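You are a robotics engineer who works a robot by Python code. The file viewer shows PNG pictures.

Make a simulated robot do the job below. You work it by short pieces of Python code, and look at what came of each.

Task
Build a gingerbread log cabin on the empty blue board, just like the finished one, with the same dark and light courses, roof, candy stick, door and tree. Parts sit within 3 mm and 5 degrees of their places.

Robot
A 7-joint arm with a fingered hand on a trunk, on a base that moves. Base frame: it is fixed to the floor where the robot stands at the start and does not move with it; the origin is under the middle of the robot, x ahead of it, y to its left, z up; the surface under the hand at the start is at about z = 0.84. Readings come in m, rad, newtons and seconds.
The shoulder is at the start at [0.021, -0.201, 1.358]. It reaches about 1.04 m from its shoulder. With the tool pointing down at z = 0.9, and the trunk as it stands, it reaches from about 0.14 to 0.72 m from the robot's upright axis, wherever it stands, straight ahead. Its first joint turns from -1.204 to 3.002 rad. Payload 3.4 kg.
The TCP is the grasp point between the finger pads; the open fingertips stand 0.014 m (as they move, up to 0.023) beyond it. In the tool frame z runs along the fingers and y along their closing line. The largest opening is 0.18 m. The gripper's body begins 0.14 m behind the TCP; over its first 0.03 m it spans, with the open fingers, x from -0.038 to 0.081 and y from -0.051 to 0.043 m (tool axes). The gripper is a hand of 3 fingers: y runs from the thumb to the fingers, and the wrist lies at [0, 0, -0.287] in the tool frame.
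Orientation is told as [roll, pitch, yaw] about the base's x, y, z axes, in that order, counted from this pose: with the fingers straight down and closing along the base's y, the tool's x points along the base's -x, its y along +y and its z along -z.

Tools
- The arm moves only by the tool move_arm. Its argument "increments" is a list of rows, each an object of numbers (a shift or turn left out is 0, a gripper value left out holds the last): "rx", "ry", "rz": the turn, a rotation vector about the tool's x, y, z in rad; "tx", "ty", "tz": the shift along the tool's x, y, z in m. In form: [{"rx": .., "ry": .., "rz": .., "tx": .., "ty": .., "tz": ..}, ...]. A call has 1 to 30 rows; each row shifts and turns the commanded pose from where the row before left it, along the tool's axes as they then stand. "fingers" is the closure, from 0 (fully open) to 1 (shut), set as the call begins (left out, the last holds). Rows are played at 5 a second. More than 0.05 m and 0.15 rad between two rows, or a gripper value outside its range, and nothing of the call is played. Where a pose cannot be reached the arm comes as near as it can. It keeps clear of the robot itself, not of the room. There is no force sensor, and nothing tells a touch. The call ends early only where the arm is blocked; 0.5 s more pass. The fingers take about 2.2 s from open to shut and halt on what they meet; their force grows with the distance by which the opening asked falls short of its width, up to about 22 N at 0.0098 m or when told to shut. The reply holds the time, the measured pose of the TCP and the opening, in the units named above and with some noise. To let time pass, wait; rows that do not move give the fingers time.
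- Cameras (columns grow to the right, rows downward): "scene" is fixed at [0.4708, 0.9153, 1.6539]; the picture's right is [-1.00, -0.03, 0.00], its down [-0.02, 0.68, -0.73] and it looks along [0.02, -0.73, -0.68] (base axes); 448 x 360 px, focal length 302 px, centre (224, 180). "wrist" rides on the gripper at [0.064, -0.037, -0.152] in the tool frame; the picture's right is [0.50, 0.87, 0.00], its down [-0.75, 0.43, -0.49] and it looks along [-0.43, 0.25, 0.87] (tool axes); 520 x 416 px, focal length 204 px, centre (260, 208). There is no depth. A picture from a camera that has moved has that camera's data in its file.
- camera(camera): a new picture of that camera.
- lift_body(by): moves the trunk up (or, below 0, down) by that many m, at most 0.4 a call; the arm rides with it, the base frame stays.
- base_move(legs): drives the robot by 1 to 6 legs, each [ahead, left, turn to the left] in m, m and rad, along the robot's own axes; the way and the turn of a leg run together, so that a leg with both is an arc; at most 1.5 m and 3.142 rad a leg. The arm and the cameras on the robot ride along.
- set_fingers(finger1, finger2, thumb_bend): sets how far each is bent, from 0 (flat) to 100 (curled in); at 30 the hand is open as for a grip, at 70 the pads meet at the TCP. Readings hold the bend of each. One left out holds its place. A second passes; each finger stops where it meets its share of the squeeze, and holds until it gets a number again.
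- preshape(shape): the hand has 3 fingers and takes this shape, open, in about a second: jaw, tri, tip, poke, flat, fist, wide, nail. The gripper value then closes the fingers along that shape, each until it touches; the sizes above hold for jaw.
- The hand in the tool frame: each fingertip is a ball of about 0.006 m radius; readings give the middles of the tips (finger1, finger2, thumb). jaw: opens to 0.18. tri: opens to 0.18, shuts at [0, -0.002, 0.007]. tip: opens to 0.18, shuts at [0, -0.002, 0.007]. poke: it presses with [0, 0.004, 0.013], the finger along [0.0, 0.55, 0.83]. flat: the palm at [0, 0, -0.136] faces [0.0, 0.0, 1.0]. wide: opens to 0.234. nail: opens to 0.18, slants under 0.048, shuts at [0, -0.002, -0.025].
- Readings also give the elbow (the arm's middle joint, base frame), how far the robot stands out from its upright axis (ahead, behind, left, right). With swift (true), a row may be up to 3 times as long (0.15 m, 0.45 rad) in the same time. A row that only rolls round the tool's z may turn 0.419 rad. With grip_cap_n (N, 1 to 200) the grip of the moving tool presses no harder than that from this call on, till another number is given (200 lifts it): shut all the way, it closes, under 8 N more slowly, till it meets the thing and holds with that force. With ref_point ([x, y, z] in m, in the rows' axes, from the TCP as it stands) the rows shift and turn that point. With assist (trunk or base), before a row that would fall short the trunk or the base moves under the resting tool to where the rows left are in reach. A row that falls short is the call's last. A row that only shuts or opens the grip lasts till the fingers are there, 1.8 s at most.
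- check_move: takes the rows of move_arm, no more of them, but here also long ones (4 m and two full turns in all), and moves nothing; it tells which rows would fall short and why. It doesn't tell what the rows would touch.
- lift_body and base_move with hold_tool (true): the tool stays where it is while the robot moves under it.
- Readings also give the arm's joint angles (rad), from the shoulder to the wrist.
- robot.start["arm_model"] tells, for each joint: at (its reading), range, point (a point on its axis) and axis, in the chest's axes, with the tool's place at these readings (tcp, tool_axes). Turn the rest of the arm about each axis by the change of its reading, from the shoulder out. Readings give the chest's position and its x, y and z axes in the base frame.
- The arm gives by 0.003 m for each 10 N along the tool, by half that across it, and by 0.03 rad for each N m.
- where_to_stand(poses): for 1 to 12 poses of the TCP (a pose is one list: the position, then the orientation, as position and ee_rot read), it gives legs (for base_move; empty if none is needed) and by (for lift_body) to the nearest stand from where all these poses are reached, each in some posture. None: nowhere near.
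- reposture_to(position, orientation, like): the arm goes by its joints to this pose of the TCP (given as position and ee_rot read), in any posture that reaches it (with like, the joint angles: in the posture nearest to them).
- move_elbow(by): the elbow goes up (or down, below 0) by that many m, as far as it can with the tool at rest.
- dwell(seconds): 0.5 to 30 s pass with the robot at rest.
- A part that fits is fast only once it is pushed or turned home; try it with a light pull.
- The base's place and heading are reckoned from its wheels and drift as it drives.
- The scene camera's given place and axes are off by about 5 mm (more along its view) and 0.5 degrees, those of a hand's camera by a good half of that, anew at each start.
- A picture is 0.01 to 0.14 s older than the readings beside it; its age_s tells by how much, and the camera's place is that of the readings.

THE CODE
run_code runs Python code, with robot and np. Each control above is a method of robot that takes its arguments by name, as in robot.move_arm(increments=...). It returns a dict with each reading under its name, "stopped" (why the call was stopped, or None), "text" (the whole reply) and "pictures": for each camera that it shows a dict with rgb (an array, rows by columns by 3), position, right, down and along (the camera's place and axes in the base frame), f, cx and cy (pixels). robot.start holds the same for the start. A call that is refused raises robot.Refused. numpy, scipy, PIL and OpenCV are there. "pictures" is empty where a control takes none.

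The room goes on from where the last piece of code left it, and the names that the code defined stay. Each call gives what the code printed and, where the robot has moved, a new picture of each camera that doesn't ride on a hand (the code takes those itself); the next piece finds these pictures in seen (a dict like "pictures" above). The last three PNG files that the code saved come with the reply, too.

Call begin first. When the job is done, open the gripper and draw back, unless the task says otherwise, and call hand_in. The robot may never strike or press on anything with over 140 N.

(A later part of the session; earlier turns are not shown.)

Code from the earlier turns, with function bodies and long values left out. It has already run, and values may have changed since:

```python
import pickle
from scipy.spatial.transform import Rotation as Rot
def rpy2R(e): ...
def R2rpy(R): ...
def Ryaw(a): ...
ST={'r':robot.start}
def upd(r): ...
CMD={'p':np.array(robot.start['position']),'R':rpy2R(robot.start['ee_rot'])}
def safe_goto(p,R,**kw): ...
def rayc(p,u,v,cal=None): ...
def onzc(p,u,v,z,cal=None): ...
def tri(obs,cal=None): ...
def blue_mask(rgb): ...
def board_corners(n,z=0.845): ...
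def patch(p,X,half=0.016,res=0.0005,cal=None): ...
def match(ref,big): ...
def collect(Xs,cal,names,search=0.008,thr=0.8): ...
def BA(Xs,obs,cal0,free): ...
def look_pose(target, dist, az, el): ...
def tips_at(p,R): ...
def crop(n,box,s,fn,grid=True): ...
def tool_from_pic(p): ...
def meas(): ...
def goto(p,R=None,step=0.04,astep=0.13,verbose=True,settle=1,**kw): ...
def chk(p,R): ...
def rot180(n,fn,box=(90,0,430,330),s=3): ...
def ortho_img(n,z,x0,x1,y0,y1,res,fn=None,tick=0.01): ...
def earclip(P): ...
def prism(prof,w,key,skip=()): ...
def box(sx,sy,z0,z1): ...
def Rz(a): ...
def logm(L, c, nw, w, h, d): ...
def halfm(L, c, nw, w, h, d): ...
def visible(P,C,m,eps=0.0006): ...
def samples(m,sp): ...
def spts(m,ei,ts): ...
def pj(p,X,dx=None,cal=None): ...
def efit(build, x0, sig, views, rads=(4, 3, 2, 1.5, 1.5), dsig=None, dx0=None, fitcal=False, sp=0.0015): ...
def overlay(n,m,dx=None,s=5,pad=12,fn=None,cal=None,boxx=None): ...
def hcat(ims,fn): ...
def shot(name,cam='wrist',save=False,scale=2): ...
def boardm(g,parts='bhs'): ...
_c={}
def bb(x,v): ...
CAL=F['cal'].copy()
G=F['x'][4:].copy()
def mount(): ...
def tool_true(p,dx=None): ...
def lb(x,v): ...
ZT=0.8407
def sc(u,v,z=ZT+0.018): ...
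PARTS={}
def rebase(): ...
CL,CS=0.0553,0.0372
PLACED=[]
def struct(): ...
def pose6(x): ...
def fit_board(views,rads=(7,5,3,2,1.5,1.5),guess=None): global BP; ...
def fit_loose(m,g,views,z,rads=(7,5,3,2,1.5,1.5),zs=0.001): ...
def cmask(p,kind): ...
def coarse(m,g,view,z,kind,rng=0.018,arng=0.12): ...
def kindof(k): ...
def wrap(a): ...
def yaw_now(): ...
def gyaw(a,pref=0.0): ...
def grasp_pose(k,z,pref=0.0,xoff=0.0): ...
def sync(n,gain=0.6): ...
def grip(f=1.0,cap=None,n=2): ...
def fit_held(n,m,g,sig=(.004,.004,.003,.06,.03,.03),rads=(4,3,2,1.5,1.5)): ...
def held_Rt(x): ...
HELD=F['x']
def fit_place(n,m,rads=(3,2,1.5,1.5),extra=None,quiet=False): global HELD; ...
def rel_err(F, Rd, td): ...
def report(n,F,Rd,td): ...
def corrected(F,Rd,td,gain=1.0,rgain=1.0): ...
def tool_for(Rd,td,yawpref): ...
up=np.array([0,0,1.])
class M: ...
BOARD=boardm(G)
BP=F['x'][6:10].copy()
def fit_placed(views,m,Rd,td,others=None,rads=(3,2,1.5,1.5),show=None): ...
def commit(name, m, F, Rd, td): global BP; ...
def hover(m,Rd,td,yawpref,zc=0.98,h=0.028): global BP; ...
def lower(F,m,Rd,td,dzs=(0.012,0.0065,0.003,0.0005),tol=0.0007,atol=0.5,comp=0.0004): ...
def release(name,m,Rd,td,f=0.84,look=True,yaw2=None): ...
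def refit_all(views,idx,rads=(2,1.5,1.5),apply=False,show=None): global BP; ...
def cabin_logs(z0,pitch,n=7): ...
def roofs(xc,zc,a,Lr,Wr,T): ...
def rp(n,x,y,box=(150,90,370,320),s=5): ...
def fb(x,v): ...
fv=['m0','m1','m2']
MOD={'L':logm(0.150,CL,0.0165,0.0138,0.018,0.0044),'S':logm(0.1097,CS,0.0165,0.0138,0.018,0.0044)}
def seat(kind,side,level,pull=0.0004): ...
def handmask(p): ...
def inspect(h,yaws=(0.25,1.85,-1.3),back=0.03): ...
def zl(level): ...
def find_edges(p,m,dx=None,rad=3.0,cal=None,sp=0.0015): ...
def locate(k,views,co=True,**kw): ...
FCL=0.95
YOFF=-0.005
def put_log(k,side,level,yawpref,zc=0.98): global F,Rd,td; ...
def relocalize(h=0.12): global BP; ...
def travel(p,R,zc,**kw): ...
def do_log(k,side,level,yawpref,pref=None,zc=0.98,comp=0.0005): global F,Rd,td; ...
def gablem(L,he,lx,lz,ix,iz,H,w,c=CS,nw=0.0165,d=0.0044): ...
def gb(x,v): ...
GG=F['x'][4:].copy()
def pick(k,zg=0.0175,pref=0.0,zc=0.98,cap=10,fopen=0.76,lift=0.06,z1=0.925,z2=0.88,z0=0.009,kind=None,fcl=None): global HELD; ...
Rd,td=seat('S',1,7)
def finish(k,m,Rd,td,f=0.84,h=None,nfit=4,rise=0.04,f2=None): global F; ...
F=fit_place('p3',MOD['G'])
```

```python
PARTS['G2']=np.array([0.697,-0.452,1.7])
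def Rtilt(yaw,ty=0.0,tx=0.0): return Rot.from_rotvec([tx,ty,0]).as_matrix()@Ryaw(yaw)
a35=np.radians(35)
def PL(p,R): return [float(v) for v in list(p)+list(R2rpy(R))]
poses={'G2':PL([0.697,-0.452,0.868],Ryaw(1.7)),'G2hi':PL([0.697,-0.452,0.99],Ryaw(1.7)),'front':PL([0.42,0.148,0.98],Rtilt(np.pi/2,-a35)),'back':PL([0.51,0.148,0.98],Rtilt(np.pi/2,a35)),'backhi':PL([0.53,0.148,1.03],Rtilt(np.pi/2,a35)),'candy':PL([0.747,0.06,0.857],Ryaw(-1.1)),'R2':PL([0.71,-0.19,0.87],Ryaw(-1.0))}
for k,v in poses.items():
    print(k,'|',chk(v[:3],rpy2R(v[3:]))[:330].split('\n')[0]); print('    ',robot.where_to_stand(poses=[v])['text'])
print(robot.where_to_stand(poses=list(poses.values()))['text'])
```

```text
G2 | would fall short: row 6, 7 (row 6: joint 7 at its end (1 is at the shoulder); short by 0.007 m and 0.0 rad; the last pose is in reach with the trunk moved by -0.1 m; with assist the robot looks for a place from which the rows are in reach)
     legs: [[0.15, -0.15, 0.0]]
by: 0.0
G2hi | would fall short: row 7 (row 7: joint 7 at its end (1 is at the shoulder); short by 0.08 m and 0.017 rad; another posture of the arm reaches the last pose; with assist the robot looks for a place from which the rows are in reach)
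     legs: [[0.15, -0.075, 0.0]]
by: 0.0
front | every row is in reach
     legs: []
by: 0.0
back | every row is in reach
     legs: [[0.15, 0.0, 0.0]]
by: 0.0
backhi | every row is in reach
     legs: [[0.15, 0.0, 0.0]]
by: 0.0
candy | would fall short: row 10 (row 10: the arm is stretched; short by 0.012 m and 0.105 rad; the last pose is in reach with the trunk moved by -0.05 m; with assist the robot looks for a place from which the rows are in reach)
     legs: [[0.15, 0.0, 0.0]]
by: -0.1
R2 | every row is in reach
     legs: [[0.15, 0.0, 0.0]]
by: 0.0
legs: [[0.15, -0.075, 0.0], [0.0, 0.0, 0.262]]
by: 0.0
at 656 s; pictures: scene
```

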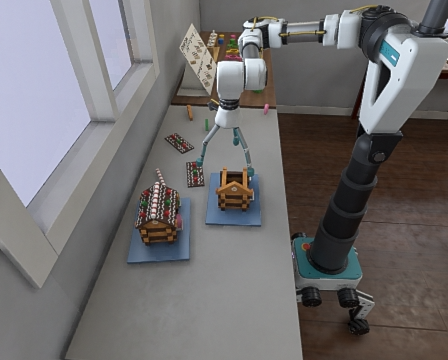

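```python
goto([0.42,0.10,1.1],Ryaw(0.25),fingers=0.3)
r=upd(robot.base_move(legs=[[0.06,-0.07,0.0]])); print(r['stopped'],r['robot x, y, heading'],r['stands out'])
rebase(); old=relocalize()
poses['G2']=PL([0.697,-0.452,0.868],Ryaw(-1.4)); poses['G2hi']=PL([0.697,-0.452,1.0],Ryaw(-1.4))
for k,v in poses.items(): print(k,'|',chk(v[:3],rpy2R(v[3:]))[:330].split('\n')[0])
```

```text
at [0.4189 0.1006 1.1004] err mm [-1.1  0.6  0.4] rot err [-0.01 -0.18 -0.11] w 0.1252
None [0.0686, 0.0292, 0.006] [0.482, 0.285, 0.27, 0.417]
at [0.4435 0.1754 1.0972] err mm [-3.4 46.3 -2.8] rot err [-1.92 -0.14  0.35] w 0.1801
board [ 0.4669  0.1457  0.8543 -0.0112] [-0.1 -3.4 -0.6 -2.8] 0.08768581200712022 0.9932975871313673
G2 | every row is in reach
G2hi | every row is in reach
front | every row is in reach
back | every row is in reach
backhi | every row is in reach
candy | every row is in reach
R2 | every row is in reach
at 664 s; pictures: scene, o.png
```

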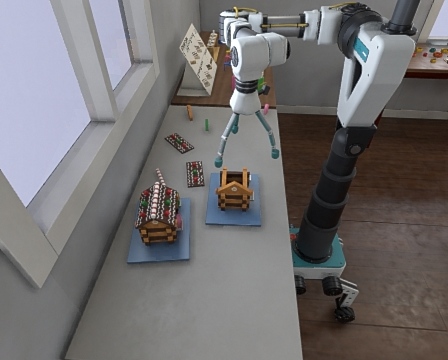

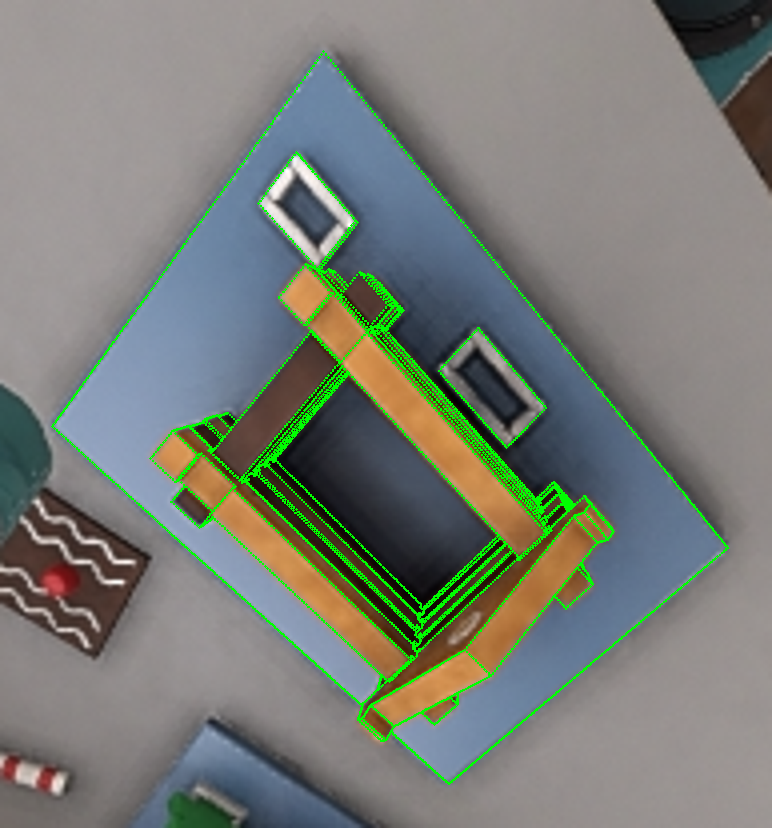

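```python
print(ST['r']['text'])
rebase(); print(ST['r']['text']); print(CMD['p'],R2rpy(CMD['R']))
p0=CMD['p'].copy()
goto([0.45,0.05,1.1],Ryaw(0),settle=3); print(ST['r']['joint angles'],ST['r']['chest position'],ST['r']['chest axes'])
goto([0.45,0.13,1.1],Ryaw(0.25),settle=3); print(ST['r']['joint angles'],ST['r']['chest position'])
```

```text
clock: 664.3
position: [0.4435, 0.1754, 1.0972]
ee_rot: [-0.033, 0.006, 0.256]
width: 0.1801
shape: jaw
bend: [30.0, 30.0, 28.0]
fingertips: [[0.0838, 0.0482, 0.0075], [-0.0829, 0.0489, 0.0066], [0.0001, -0.0971, 0.0071]]
joint angles: [1.518, 0.176, -1.433, 2.11, 1.593, -1.726, 0.11]
elbow: [0.4733, -0.2013, 1.3354]
joints allow a turn about the tool's z of: [2.793, -2.967]
trunk travel left (down, up): [-0.461, 0.082]
robot x, y, heading: [0.0663, 0.0301, 0.009]
stands out: [0.476, 0.294, 0.271, 0.287]
chest position: [0.0723, 0.0568, 1.3538]
chest axes: [[1.0, 0.006, -0.0062], [-0.0061, 0.9998, -0.0168], [0.0061, 0.0169, 0.9998]]
clock: 664.8
position: [0.444, 0.1435, 1.0992]
ee_rot: [-0.009, 0.005, 0.253]
width: 0.1801
shape: jaw
bend: [30.0, 30.0, 28.0]
fingertips: [[0.0838, 0.0482, 0.0075], [-0.0832, 0.0484, 0.0073], [0.0001, -0.0971, 0.0071]]
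joint angles: [1.52, 0.145, -1.44, 2.077, 1.593, -1.73, 0.113]
elbow: [0.4723, -0.1978, 1.3421]
trunk travel left (down, up): [-0.461, 0.082]
robot x, y, heading: [0.0703, 0.0281, 0.007]
stands out: [0.478, 0.283, 0.268, 0.319]
chest position: [0.0724, 0.0057, 1.3535]
chest axes: [[1.0, 0.0056, -0.0066], [-0.0054, 0.9998, 0.0167], [0.0067, -0.0167, 0.9998]]
[0.4461 0.1448 1.0987] [-0.0091  0.0046  0.2548]
at [0.4491 0.0676 1.0995] err mm [-0.9 17.6 -0.5] rot err [-0.97 -0.17  0.23] w 0.1801
[1.508, 0.4, -1.407, 2.276, 1.613, -1.737, 0.305] [0.0731, 0.0261, 1.3547] [[1.0, 0.0058, -0.0066], [-0.0058, 1.0, 0.0041], [0.0066, -0.0041, 1.0]]
at [0.4474 0.1364 1.1014] err mm [-2.6  6.4  1.4] rot err [-0.36  0.03  0.17] w 0.1801
[1.513, 0.197, -1.422, 2.119, 1.592, -1.733, 0.103] [0.0719, 0.0185, 1.3549]
at 668 s; pictures: scene
```

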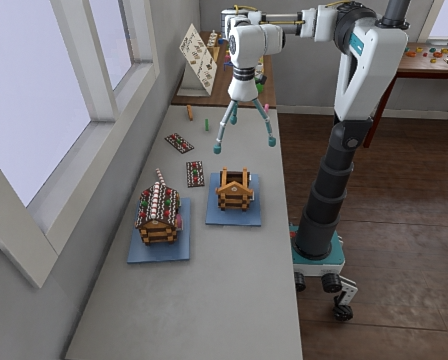

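```python
for i in range(12):
    r=upd(robot.dwell(seconds=0.5 if i<4 or i>6 else 3)); print(r['clock'],r['position'],r['chest position'],r['chest axes'][1],r['robot x, y, heading'])
```

```text
668.8 [0.4482, 0.1324, 1.1012] [0.0725, 0.0248, 1.3547] [-0.0056, 1.0, 0.0014] [0.0669, 0.0319, 0.005]
669.3 [0.4486, 0.1496, 1.0993] [0.0722, 0.0368, 1.3549] [-0.0059, 1.0, -0.003] [0.0713, 0.0308, 0.006]
669.8 [0.4482, 0.126, 1.1009] [0.0721, 0.0141, 1.3552] [-0.0054, 0.9999, 0.0098] [0.0675, 0.0255, 0.006]
670.3 [0.4496, 0.1462, 1.1] [0.0709, 0.0388, 1.355] [-0.0058, 1.0, -0.0058] [0.0665, 0.033, 0.004]
673.3 [0.4489, 0.1341, 1.1003] [0.0707, 0.0237, 1.3542] [-0.0056, 1.0, 0.0037] [0.0684, 0.0285, 0.002]
676.3 [0.4478, 0.1373, 1.0999] [0.0724, 0.027, 1.356] [-0.0057, 1.0, 0.002] [0.0701, 0.0308, 0.003]
679.3 [0.4478, 0.1373, 1.0999] [0.0724, 0.027, 1.356] [-0.0057, 1.0, 0.002] [0.0701, 0.0308, 0.003]
679.8 [0.4478, 0.1372, 1.0999] [0.0724, 0.027, 1.356] [-0.0057, 1.0, 0.002] [0.0701, 0.0308, 0.003]
680.3 [0.4479, 0.1372, 1.0999] [0.0724, 0.027, 1.356] [-0.0057, 1.0, 0.002] [0.0701, 0.0308, 0.003]
680.8 [0.4479, 0.1372, 1.0999] [0.0724, 0.027, 1.356] [-0.0057, 1.0, 0.002] [0.0701, 0.0308, 0.003]
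681.3 [0.4478, 0.1372, 1.0999] [0.0724, 0.027, 1.356] [-0.0057, 1.0, 0.002] [0.0701, 0.0308, 0.003]
681.9 [0.4478, 0.1372, 1.0999] [0.0724, 0.027, 1.356] [-0.0057, 1.0, 0.002] [0.0701, 0.0308, 0.003]
at 682 s; pictures: scene
```

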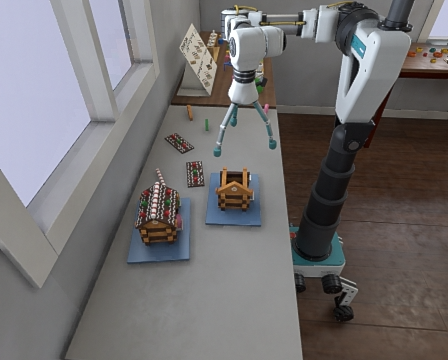

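```python
rebase(); old=relocalize(); print(ST['r']['chest position'])
travel(np.array([0.69,-0.43,1.0]),Ryaw(-1.4),1.05,fingers=0.3); print(ST['r']['chest position'])
for i in range(3): r=upd(robot.dwell(seconds=0.5)); print(r['position'],r['chest position'])
print(CMD['p']); shot('g'); sync('g',0.9)
PARTS['G2']=coarse(MOD['G'],PARTS['G2'],'g',ZT+0.009,'light',rng=0.03,arng=0.3)
F=locate('G2',['g']); overlay('g',F['m'],F['dx'][0],s=2,fn='o2.png',boxx=(0,0,520,416));
```

```text
board [ 0.4661  0.149   0.8548 -0.0091] [-0.8  3.3  0.5  2.1] 0.08598999612390494 0.9946960424316605
[0.0719, 0.0275, 1.3529]
[0.0724, 0.022, 1.3472]
[0.6899, -0.4292, 1.0527] [0.0724, 0.022, 1.3472]
[0.69, -0.4291, 1.0527] [0.0724, 0.022, 1.3472]
[0.6899, -0.4291, 1.0526] [0.0724, 0.022, 1.3472]
[ 0.69 -0.43  1.05]
G2 [ 0.6982 -0.4484  0.8495  1.8161] shift [-0.8 -0.4 -3.9] med 0.1 inl 0.95 311
at 690 s; pictures: scene, o.png, o2.png
```

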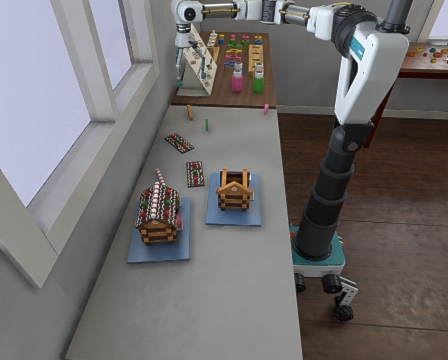

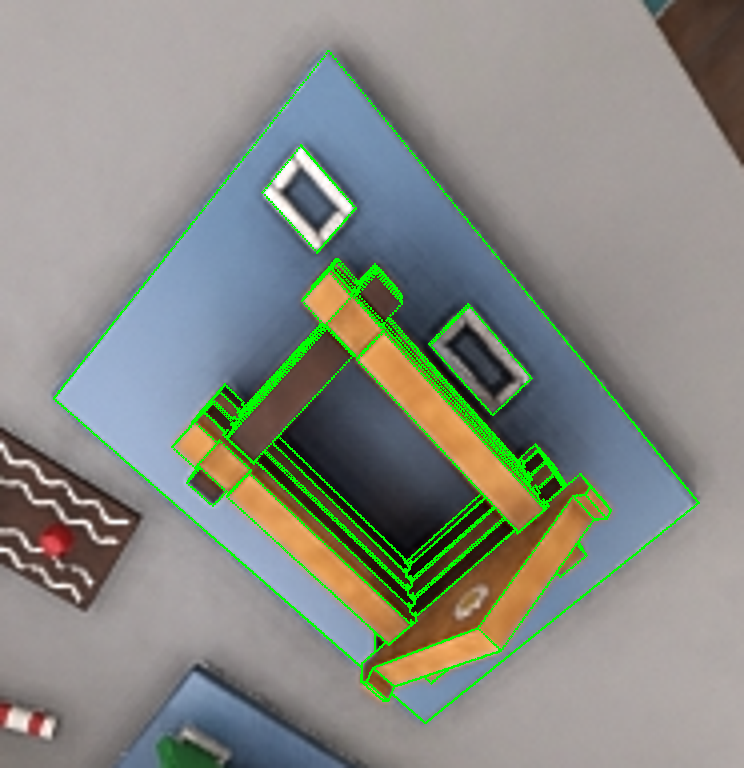

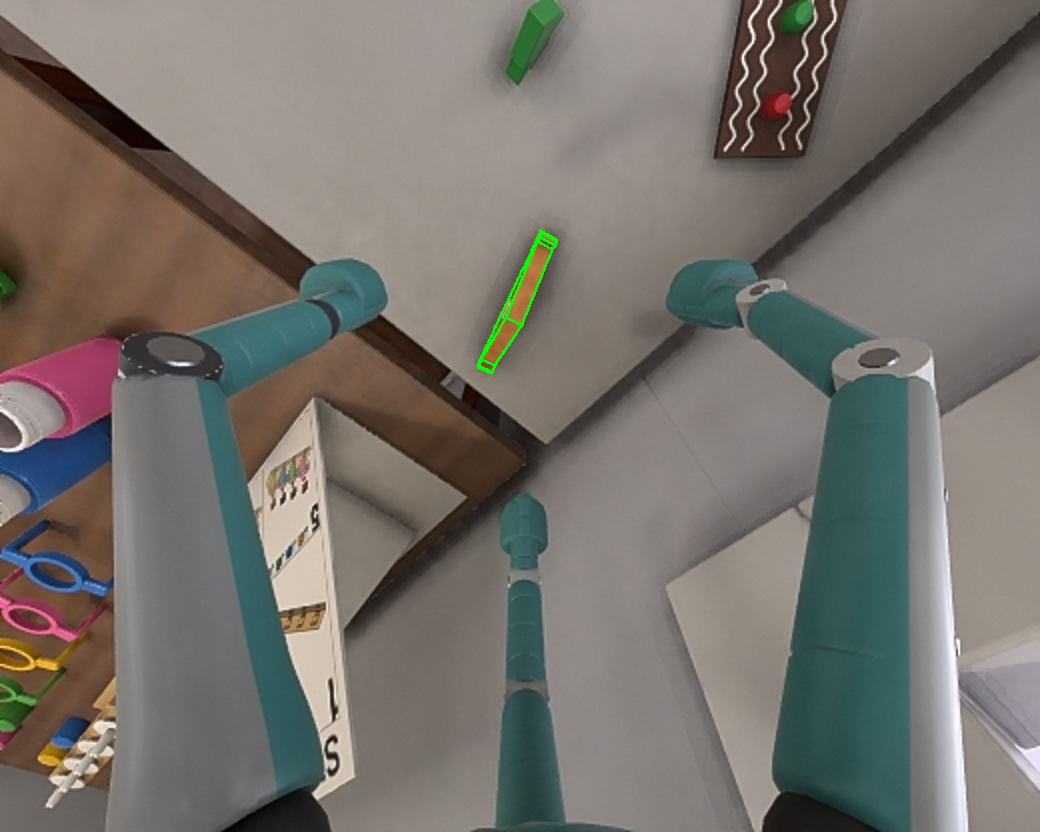

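```python
pick('G2',zg=0.027,pref=-1.4,zc=0.95,z1=0.94,z2=0.905)
Rd,td=seat('S',-1,7); td[2]=0.0788
F=hover(MOD['G'],Rd,td,0.0,zc=1.04)
F=lower(F,MOD['G'],Rd,td,dzs=(0.012,0.0065,0.003,0.0008),comp=0.0001)
```

```text
G2 [ 0.6992 -0.4485  0.85    1.8181] shift [ 1.1 -0.1  1.9] med 0.13 inl 0.95 308
G2 [ 0.697  -0.4478  0.8499  1.8169] shift [-2.3  0.8 -1.2] med 0.12 inl 0.95 313
g3 held [-0.13 -4.44 17.62] [-0.17  0.18 -0.07] sd [0.13 0.12 0.41] [0.18 0.31 0.12] med 0.09 inl 0.96 318
g5 held [ 0.31 -5.26 15.59] [-4.23  0.31 -0.73] sd [0.18 0.12 0.45] [0.18 0.38 0.11] med 0.13 inl 0.96 296
0.0174 [[0.0065, 0.0056, 0.005], [-0.0046, 0.0052, 0.0047], [-0.0004, -0.0164, 0.007]]
seat off [0. 0.] yaw -0.05 span err -0.02
p0 off mm [ 0.9   2.49 89.88] deg [ 0.09  0.34 -0.48] | held [ 0.6 -5.2 15.5] [-4.2  0.5 -0.5] | brd [-0.1 -0.2  0.9  0.2] med 0.1 inl 0.99 1631
p1 off mm [ 1.26 -1.28 27.03] deg [ 0.02 -0.31  0.09] | held [ 0.5 -5.3 15.8] [-4.2  0.3 -0.6] | brd [-0.6  0.9  0.5  0.7] med 0.09 inl 0.99 1630
dz12.0 off mm [ 0.38 -0.34 11.2 ] deg [-0.25 -0.56 -0.06] | held [ 0.5 -5.5 15.7] [-3.9  0.  -0.4] | brd [ 0.6 -0.6 -0.6 -0.5] med 0.09 inl 0.99 1636
dz6.5 off mm [ 0.02 -0.31  7.17] deg [-0.15 -0.05 -0.03] | held [ 0.5 -5.5 15.7] [-3.9 -0.1 -0.4] | brd [-0.7 -0.2 -0.4 -0.4] med 0.09 inl 0.99 1621
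dz3.0 off mm [ 0.05 -0.31  2.3 ] deg [-0.2   0.15 -0.1 ] | held [ 0.5 -5.5 15.6] [-3.9  0.2 -0.3] | brd [ 0.4 -0.7  0.1 -0.8] med 0.09 inl 0.99 1637
dz0.8 off mm [-0.05  0.38  1.24] deg [-0.24  0.14 -0.12] | held [ 0.5 -5.6 15.5] [-3.9  0.2 -0.3] | brd [-0.  -1.2 -0.9  0.8] med 0.09 inl 0.99 1629
at 711 s; pictures: scene, held.png, o.png
```

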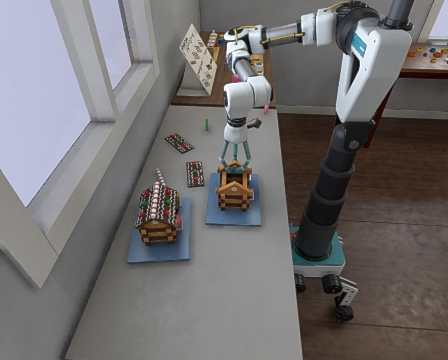

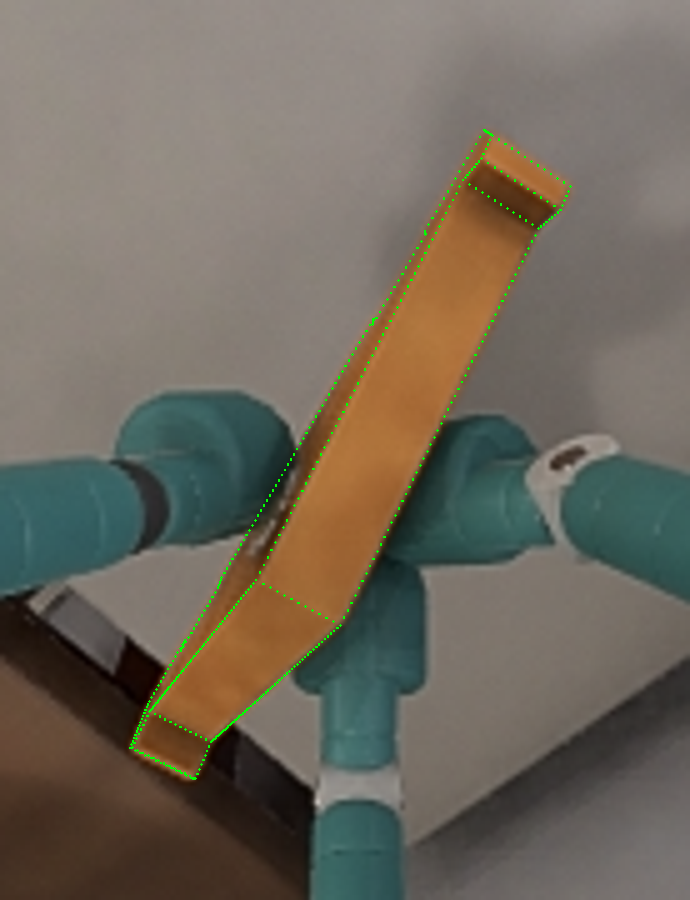

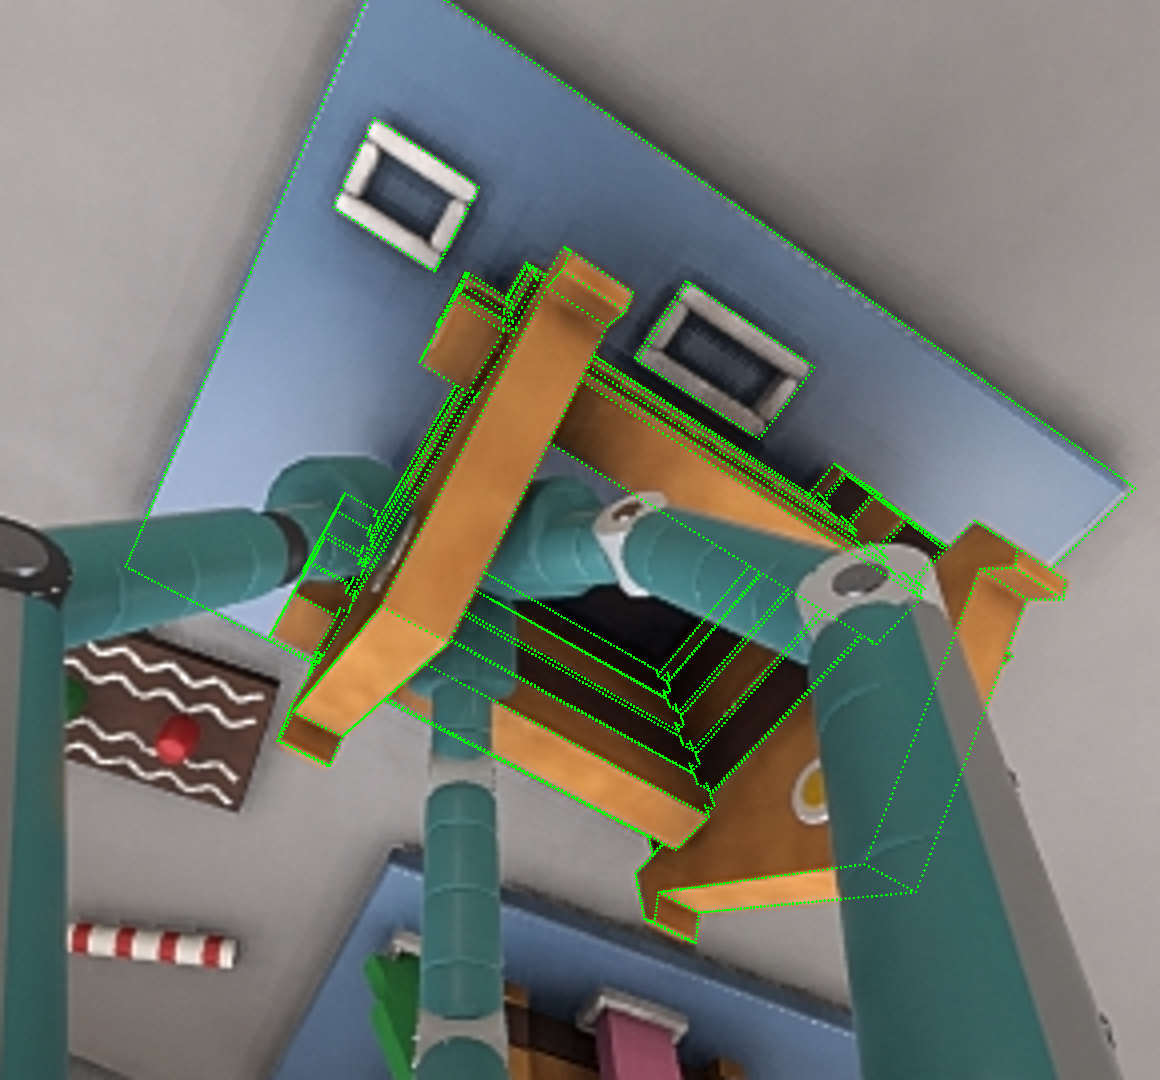

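```python
goto(CMD['p']-0.0005*up,settle=3,verbose=False)
finish('G2',MOD['G'],Rd,td,h=0.158,nfit=4,rise=0.06,f2=0.76)
def save_state():
    pickle.dump(dict(CAL=CAL,BP=BP,G=G,GG=GG,PARTS=PARTS,PL=[(n,R,t) for n,m,R,t in PLACED]),open('state.pkl','wb'))
save_state()
```

```text
board [ 0.3 -0.5 -0.4  0.2] med 0.09 inl 0.99
  LL1 at [37.23 -0.22 68.83] chg [-0.11  0.11  0.23] deg [ 0.22 -0.03  0.01] yaw 89.72
  LL2 at [-37.05  -0.22  68.87] chg [-0.    0.    0.27] deg [0.25 0.14 0.04] yaw 89.76
  G1 at [-0.1  55.28 78.99] chg [-0.16  0.16  0.39] deg [ 0.1  -0.25 -0.04] yaw -0.15
  G2 at [  0.12 -55.1   79.01] chg [0.12 0.2  0.21] deg [ 0.09 -0.16  0.15] yaw 0.1
at 722 s; pictures: scene, o.png
```

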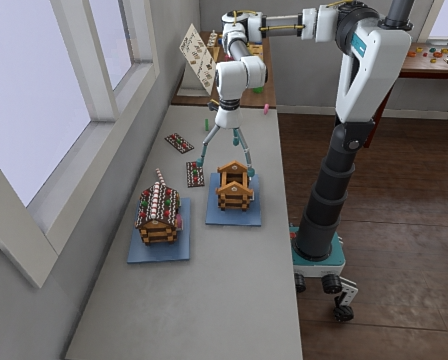

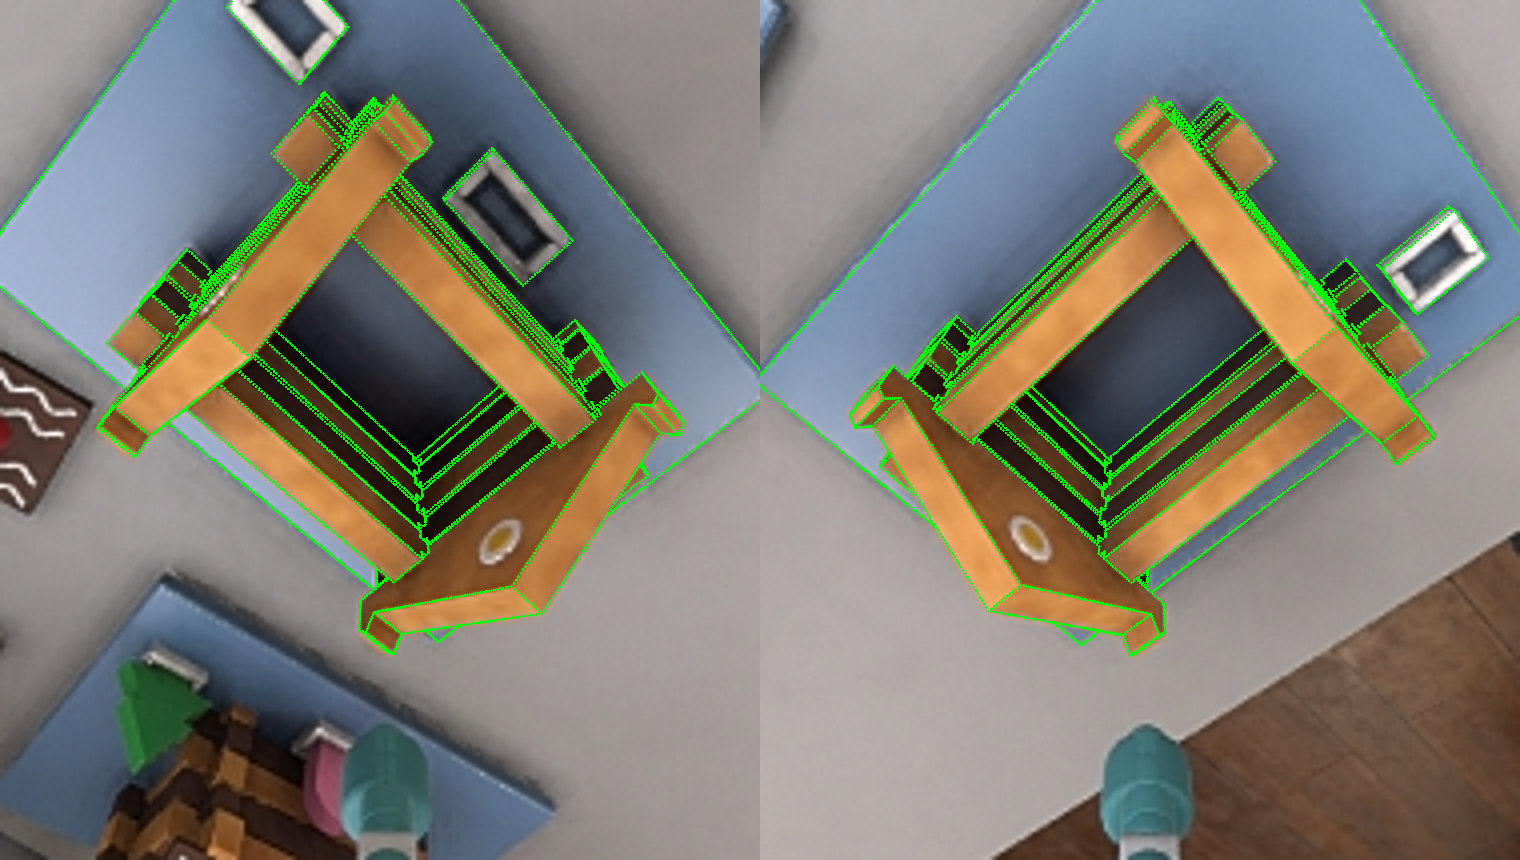

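```python
for i in(14,15): PLACED[i][3][2]=0.0789
r1=np.array([0.619,0.014,0.85]); rv=[]
for i,(az,el,d) in enumerate([(1.57,0.8,0.27),(0.75,0.7,0.25),(0.0,0.6,0.25)]):
    p,R=look_pose(r1,d,az,el); print(p,R2rpy(R),'\n',tips_at(p,R))
```

```text
[ 0.6189 -0.0659  0.9131] [ 0.1457 -0.2464  1.0283] 
 [[ 0.5347 -0.1108  0.8926]
 [ 0.6193  0.0284  0.9333]
 [ 0.7012 -0.11    0.8927]]
[ 0.5748 -0.0271  0.9055] [ 0.0936 -0.1604  0.2189] 
 [[ 0.4833  0.0026  0.8896]
 [ 0.6452  0.038   0.9161]
 [ 0.5975 -0.1186  0.8895]]
[0.5645 0.014  0.9112] [ 0.0428 -0.074  -0.5252] 
 [[ 0.5164  0.0982  0.9001]
 [ 0.661   0.0137  0.9122]
 [ 0.5174 -0.0683  0.8999]]
at 722 s; pictures: none, as the robot has not moved
```

```python
for i,(tg,az,el,d) in enumerate([(r1,1.57,0.8,0.27),(r1,0.75,0.7,0.25),(np.array([0.712,-0.19,0.85]),-0.6,0.85,0.26)]):
    p,R=look_pose(tg,d,az,el); print(tips_at(p,R)[:,2])
    travel(p,R,1.03,fingers=0.0); safe_goto(p,R,settle=3,verbose=False); shot('R%d'%i); sync('R%d'%i); rv.append('R%d'%i)
crop('R0',(200,160,320,260),9,'o1.png');crop('R1',(190,150,330,260),8,'o2.png');crop('R2',(185,170,335,245),9,'o3.png');
```

```text
[0.8926 0.9333 0.8927]
[0.8896 0.9166 0.8895]
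[0.8797 0.928  0.8798]
at 737 s; pictures: scene, o1.png, o2.png, o3.png
```

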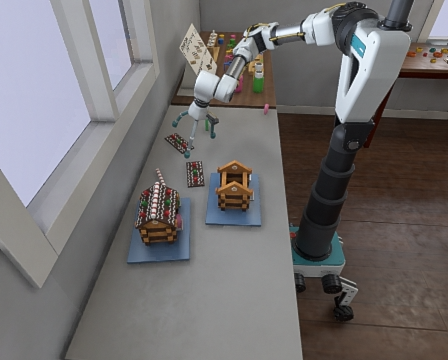

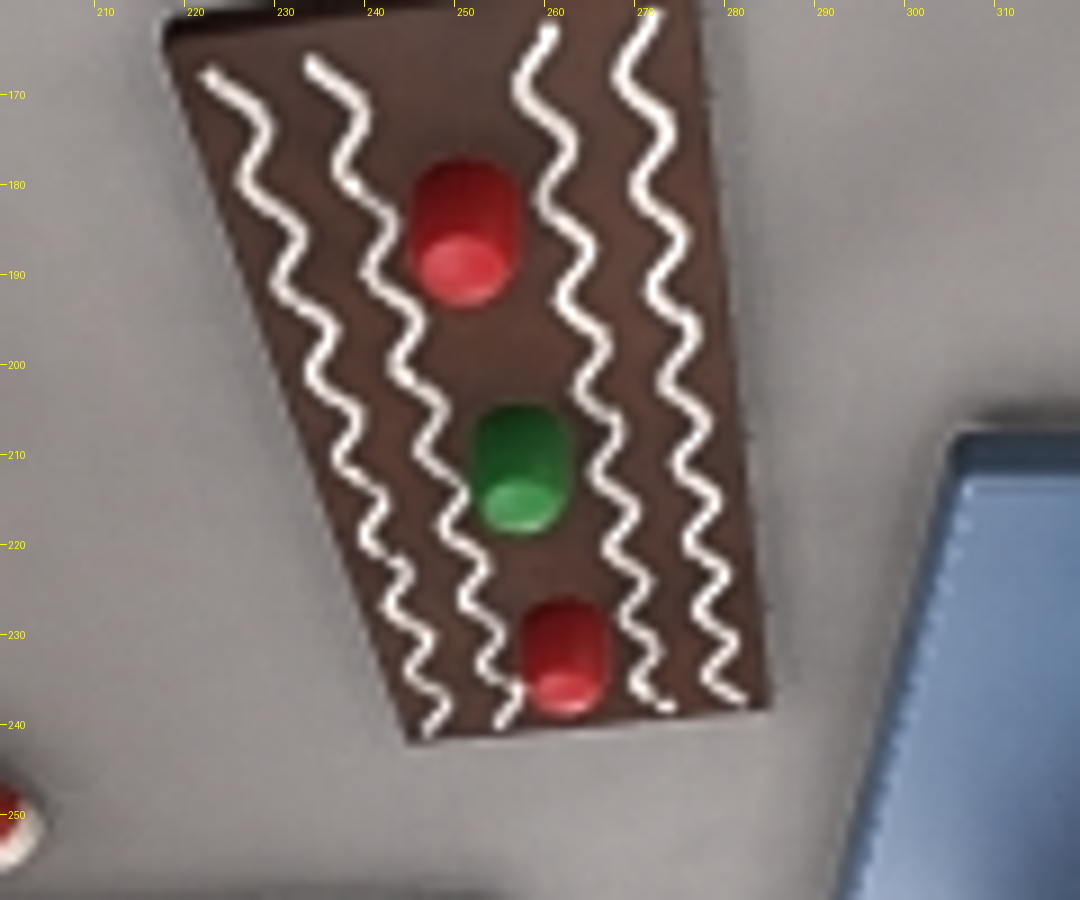

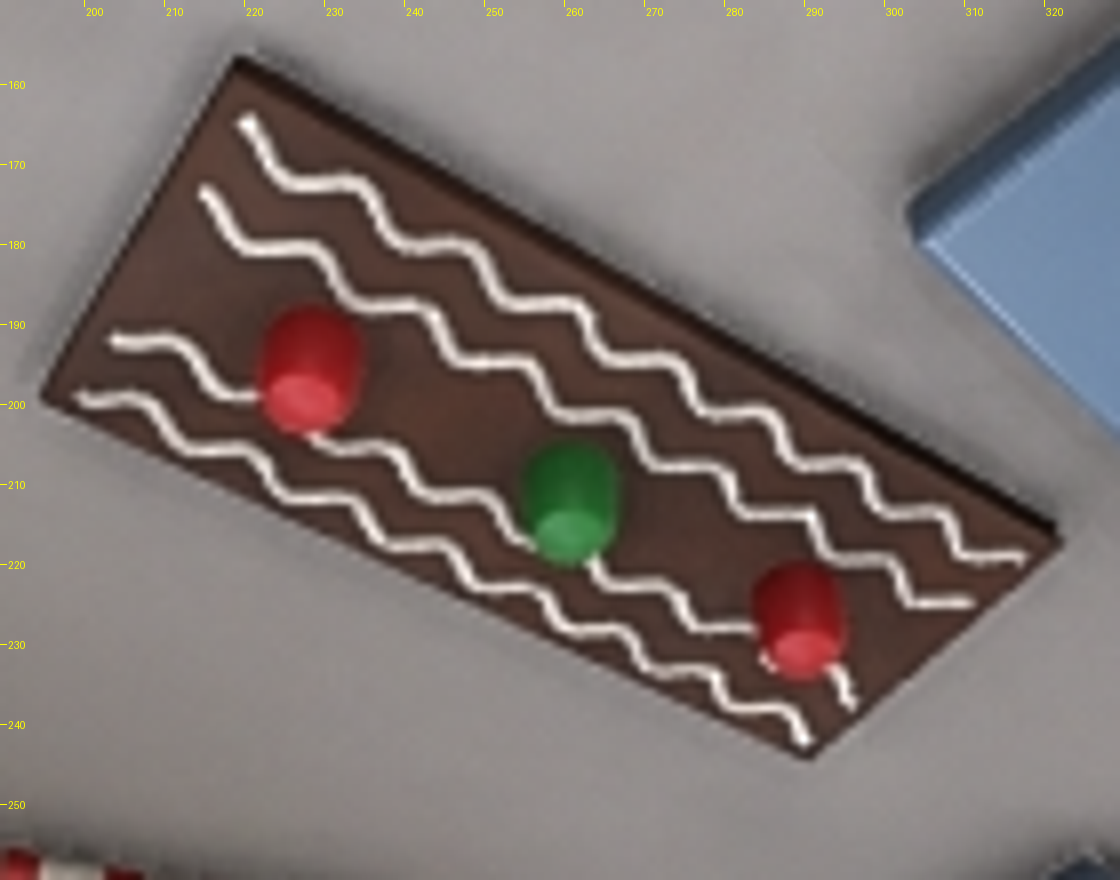

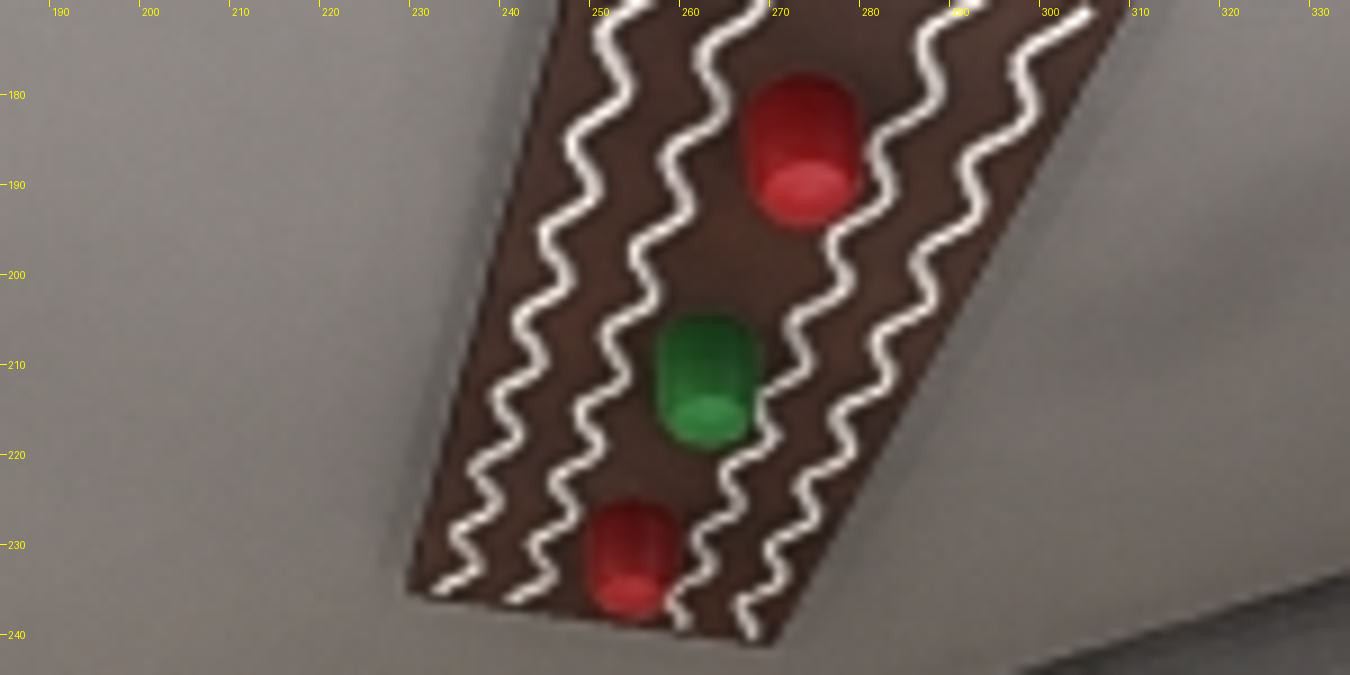

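```python
gt=[tri([('R0',251,189.3),('R1',228.3,199.6)]),tri([('R0',257.2,215.6),('R1',261,216.6)]),tri([('R0',262.3,236.6),('R1',289.7,231.2)])]
for g in gt: print(g)
def cone(r0,r1,z0,z1,n=12):
    a=np.arange(n)*2*np.pi/n; V=np.vstack([np.c_[r0*np.cos(a),r0*np.sin(a),np.full(n,z0)],np.c_[r1*np.cos(a),r1*np.sin(a),np.full(n,z1)],[[0,0,z1]]])
    T=[]
    for i in range(n): j=(i+1)%n; T+=[(i,j,n+j),(i,n+j,n+i),(n+i,n+j,2*n)]
    return M(V,[],T)
def roofm(L,W,T,gx=0.047,gh=0.015):
    m=box(L,W,-T/2,T/2)
    for x in(-gx,0,gx): m=m+cone(0.0085,0.007,T/2,T/2+gh).tf(np.eye(3),[x,0,0])
    return m
d=gt[2][0]-gt[0][0]; ya=np.arctan2(d[1],d[0])
def rb(x,v): return roofm(*x[4:]).tf(Rz(x[3]),x[:3])
F=efit(rb,[gt[1][0][0],gt[1][0][1],ZT+0.003,ya,0.15,0.065,0.006],[.003,.003,.002,.05,.002,.002,.001],['R0','R1'],rads=(2,1.5,1.5),dsig=(0.001,0.002))
print(F['x'],F['med'],F['inl']); PARTS['R1']=F['x'][[0,1,3]]
for g in gt: print((Rz(F['x'][3]).T@(g[0]-F['x'][:3])*1000).round(1))
hcat([overlay(v,rb(F['x'],v),F['dx'][i],s=6) for i,v in enumerate(['R0','R1'])],'o.png');
```

```text
(array([ 0.6312, -0.0262,  0.857 ]), [0.7218274440528071, 0.7296723996314155])
(array([0.6239, 0.0185, 0.8577]), [0.7432494185965899, 0.7984946486215884])
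(array([0.6161, 0.0623, 0.859 ]), [0.5087988046748829, 0.5760245612820011])
[0.6226 0.0175 0.8442 1.7361 0.1498 0.0652 0.0056] 0.05934101103082745 0.8845208845208845
[-44.5  -1.3  12.8]
[ 0.8 -1.5 13.5]
[45.2 -1.  14.8]
at 737 s; pictures: o.png
```

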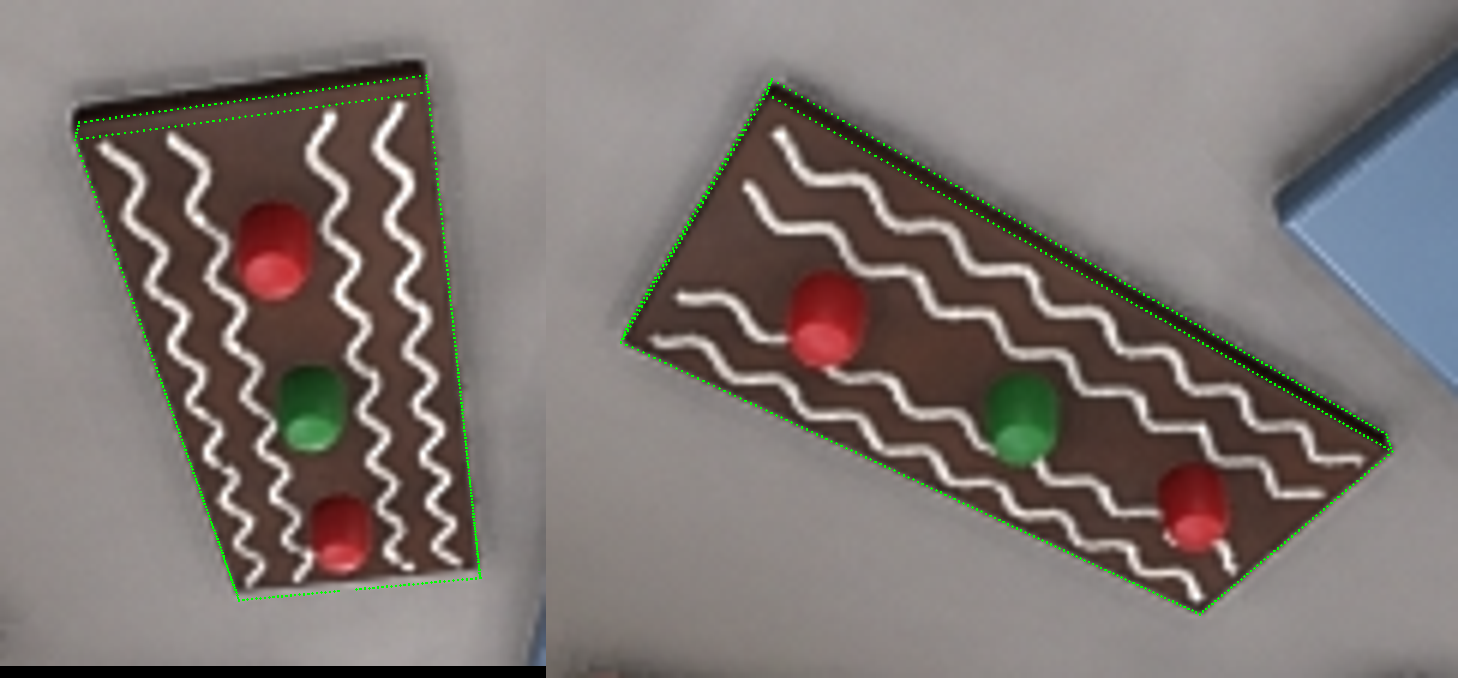

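```python
MOD['R']=roofm(0.150,0.0653,0.006,0.045,0.014)
def roofR(s_,a): return Rot.from_rotvec([0,s_*a,0]).as_matrix()@Rz(np.pi/2)
def fb(x,v):
    k=x.tobytes()
    if _c.get('k')!=k:
        m=BOARD+cabin_logs(x[4],x[5])
        for s_ in(-1,1): m=m+MOD['G'].tf(np.eye(3),[0,s_*CL,x[6]])+MOD['R'].tf(roofR(s_,x[9]),[s_*x[7],x[10],x[8]])
        m=m+box(0.014,0.146,0.126,0.14).occ()+box(0.012,0.03,0.005,0.045).tf(np.eye(3),[-0.061,0,0]).occ()+box(0.012,0.04,0.008,0.055).tf(np.eye(3),[-0.052,-0.0986,0]).occ()
        _c['k']=k; _c['m']=m.tf(Rz(x[3]),x[:3])
    return _c['m']
for zr in(0.1043,0.1069):
    F=efit(fb,np.r_[0.7018,0.2953,0.8548,0.107,0.0098,0.0098,0.0789,0.0303,zr,0.611,0],[.002,.002,.002,.01,.001,.0003,.002,.002,.003,.02,.002],fv,rads=(3,2,1.5,1.5),dsig=(0.001,0.003))
    print(F['x'],F['med'],F['inl'])
hcat([overlay(v,fb(F['x'],v),F['dx'][i],s=8,boxx=b) for i,(v,b) in enumerate([('m0',(200,170,325,295)),('m1',(200,170,300,295))])],'o.png');
```

```text
[ 0.7015  0.2953  0.8547  0.1074  0.0102  0.01    0.08    0.0301  0.107   0.6108 -0.0001] 0.12982099853526294 0.9698449777022723
[ 0.7015  0.2953  0.8546  0.1074  0.0102  0.01    0.0801  0.0301  0.107   0.6109 -0.0001] 0.1299652159060039 0.969008703035449
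at 737 s; pictures: o.png
```

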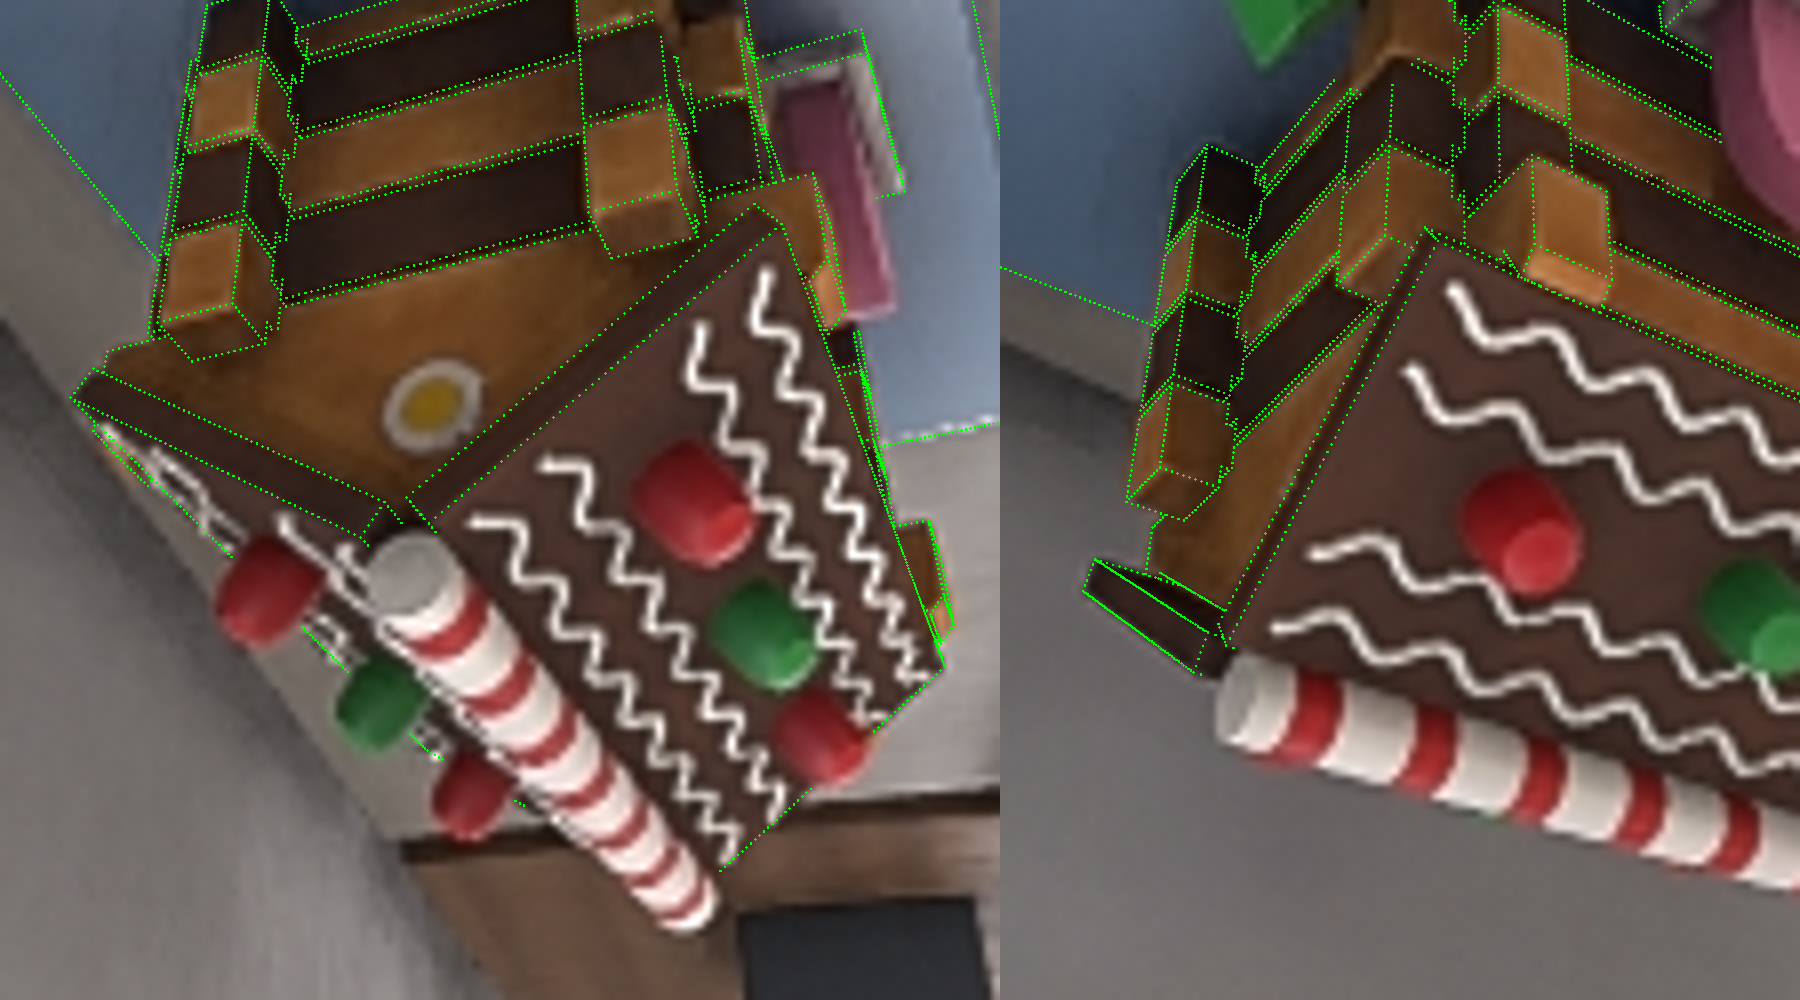

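```python
def pick_roof(k,pref,zc=1.03,cap=14,zg=0.0207):
    global HELD,YOFF
    YOFF=-0.001; m=MOD['R']
    p,R=grasp_pose(k,0.93,pref); pref=R2rpy(R)[2]
    travel(p,R,zc,fingers=0.6)
    goto(p,R,settle=3,verbose=False); shot('g'); sync('g',0.9); F=locate(k,['g'],z=ZT+0.003,kind='dark'); assert F['inl']>0.8
    p,R=grasp_pose(k,0.885,pref); goto(p,R,settle=3,fingers=0.8,verbose=False,step=0.02)
    shot('g2'); sync('g2',0.7); F=locate(k,['g2'],z=ZT+0.003,kind='dark'); assert F['inl']>0.8
    p,R=grasp_pose(k,ZT+zg+0.002,pref); goto(p,R,step=0.008,settle=3,verbose=False)
    shot('g3'); F=fit_held('g3',m,[0,YOFF,zg-0.001,0,0,0],sig=(.004,.004,.003,.01,.01,.03))
    d=F['x'][:3]-[0,YOFF,zg-0.003]; assert F['inl']>0.8 and abs(d).max()<0.005
    goto(CMD['p']+CMD['R']@d,settle=3,verbose=False)
    shot('g3'); F=fit_held('g3',m,[0,YOFF,zg-0.003,0,0,0],sig=(.004,.004,.003,.01,.01,.03))
    r=grip(1.0,cap); r=upd(robot.dwell(seconds=0.5)); print(r['width'],r['fingertips'])
    shot('g4'); F=fit_held('g4',m,F['x'],rads=(5,3,2,1.5,1.5))
    r=goto(CMD['p']+0.03*up,step=0.005,settle=3,verbose=False)
    shot('g5'); F=fit_held('g5',m,F['x'],rads=(6,4,3,2,1.5,1.5)); HELD=F['x'].copy(); print(r['width'],r['fingertips'])
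    hcat([overlay('g3',F['m'].tf(np.eye(3),[0,0,-0.03]),pad=25,s=4),overlay('g5',F['m'],pad=25,s=4)],'held.png')
pick_roof('R1',1.7)
```

```text
R1 [0.6238 0.0169 0.8432 1.7371] shift [ 1.2 -0.6  1. ] med 0.04 inl 1.0 181
R1 [0.6247 0.0162 0.8441 1.7368] shift [ 1.  -0.7 -0.3] med 0.04 inl 1.0 141
g3 held [-0.53 -0.76 19.36] [-0.12 -0.01 -0.12] sd [0.09 0.22 0.42] [0.44 0.37 0.17] med 0.04 inl 1.0 145
g3 held [-0.23 -0.76 17.45] [-0.14 -0.01 -0.15] sd [0.09 0.22 0.41] [0.44 0.37 0.17] med 0.04 inl 1.0 148
0.0134 [[0.0085, 0.0048, 0.0076], [-0.0101, 0.0056, 0.0067], [0.0002, -0.0105, 0.0058]]
g4 held [ 0.47 -1.29 17.03] [-0.13 -0.09 -1.02] sd [0.1  0.23 0.5 ] [0.69 0.47 0.18] med 0.03 inl 1.0 143
g5 held [ 0.42 -1.38 17.13] [-0.12  0.36 -0.68] sd [0.1  0.23 0.5 ] [0.68 0.46 0.18] med 0.03 inl 1.0 143
0.0135 [[0.0085, 0.0052, 0.0061], [-0.0101, 0.0056, 0.0067], [0.0002, -0.0105, 0.0058]]
at 755 s; pictures: scene, held.png
```

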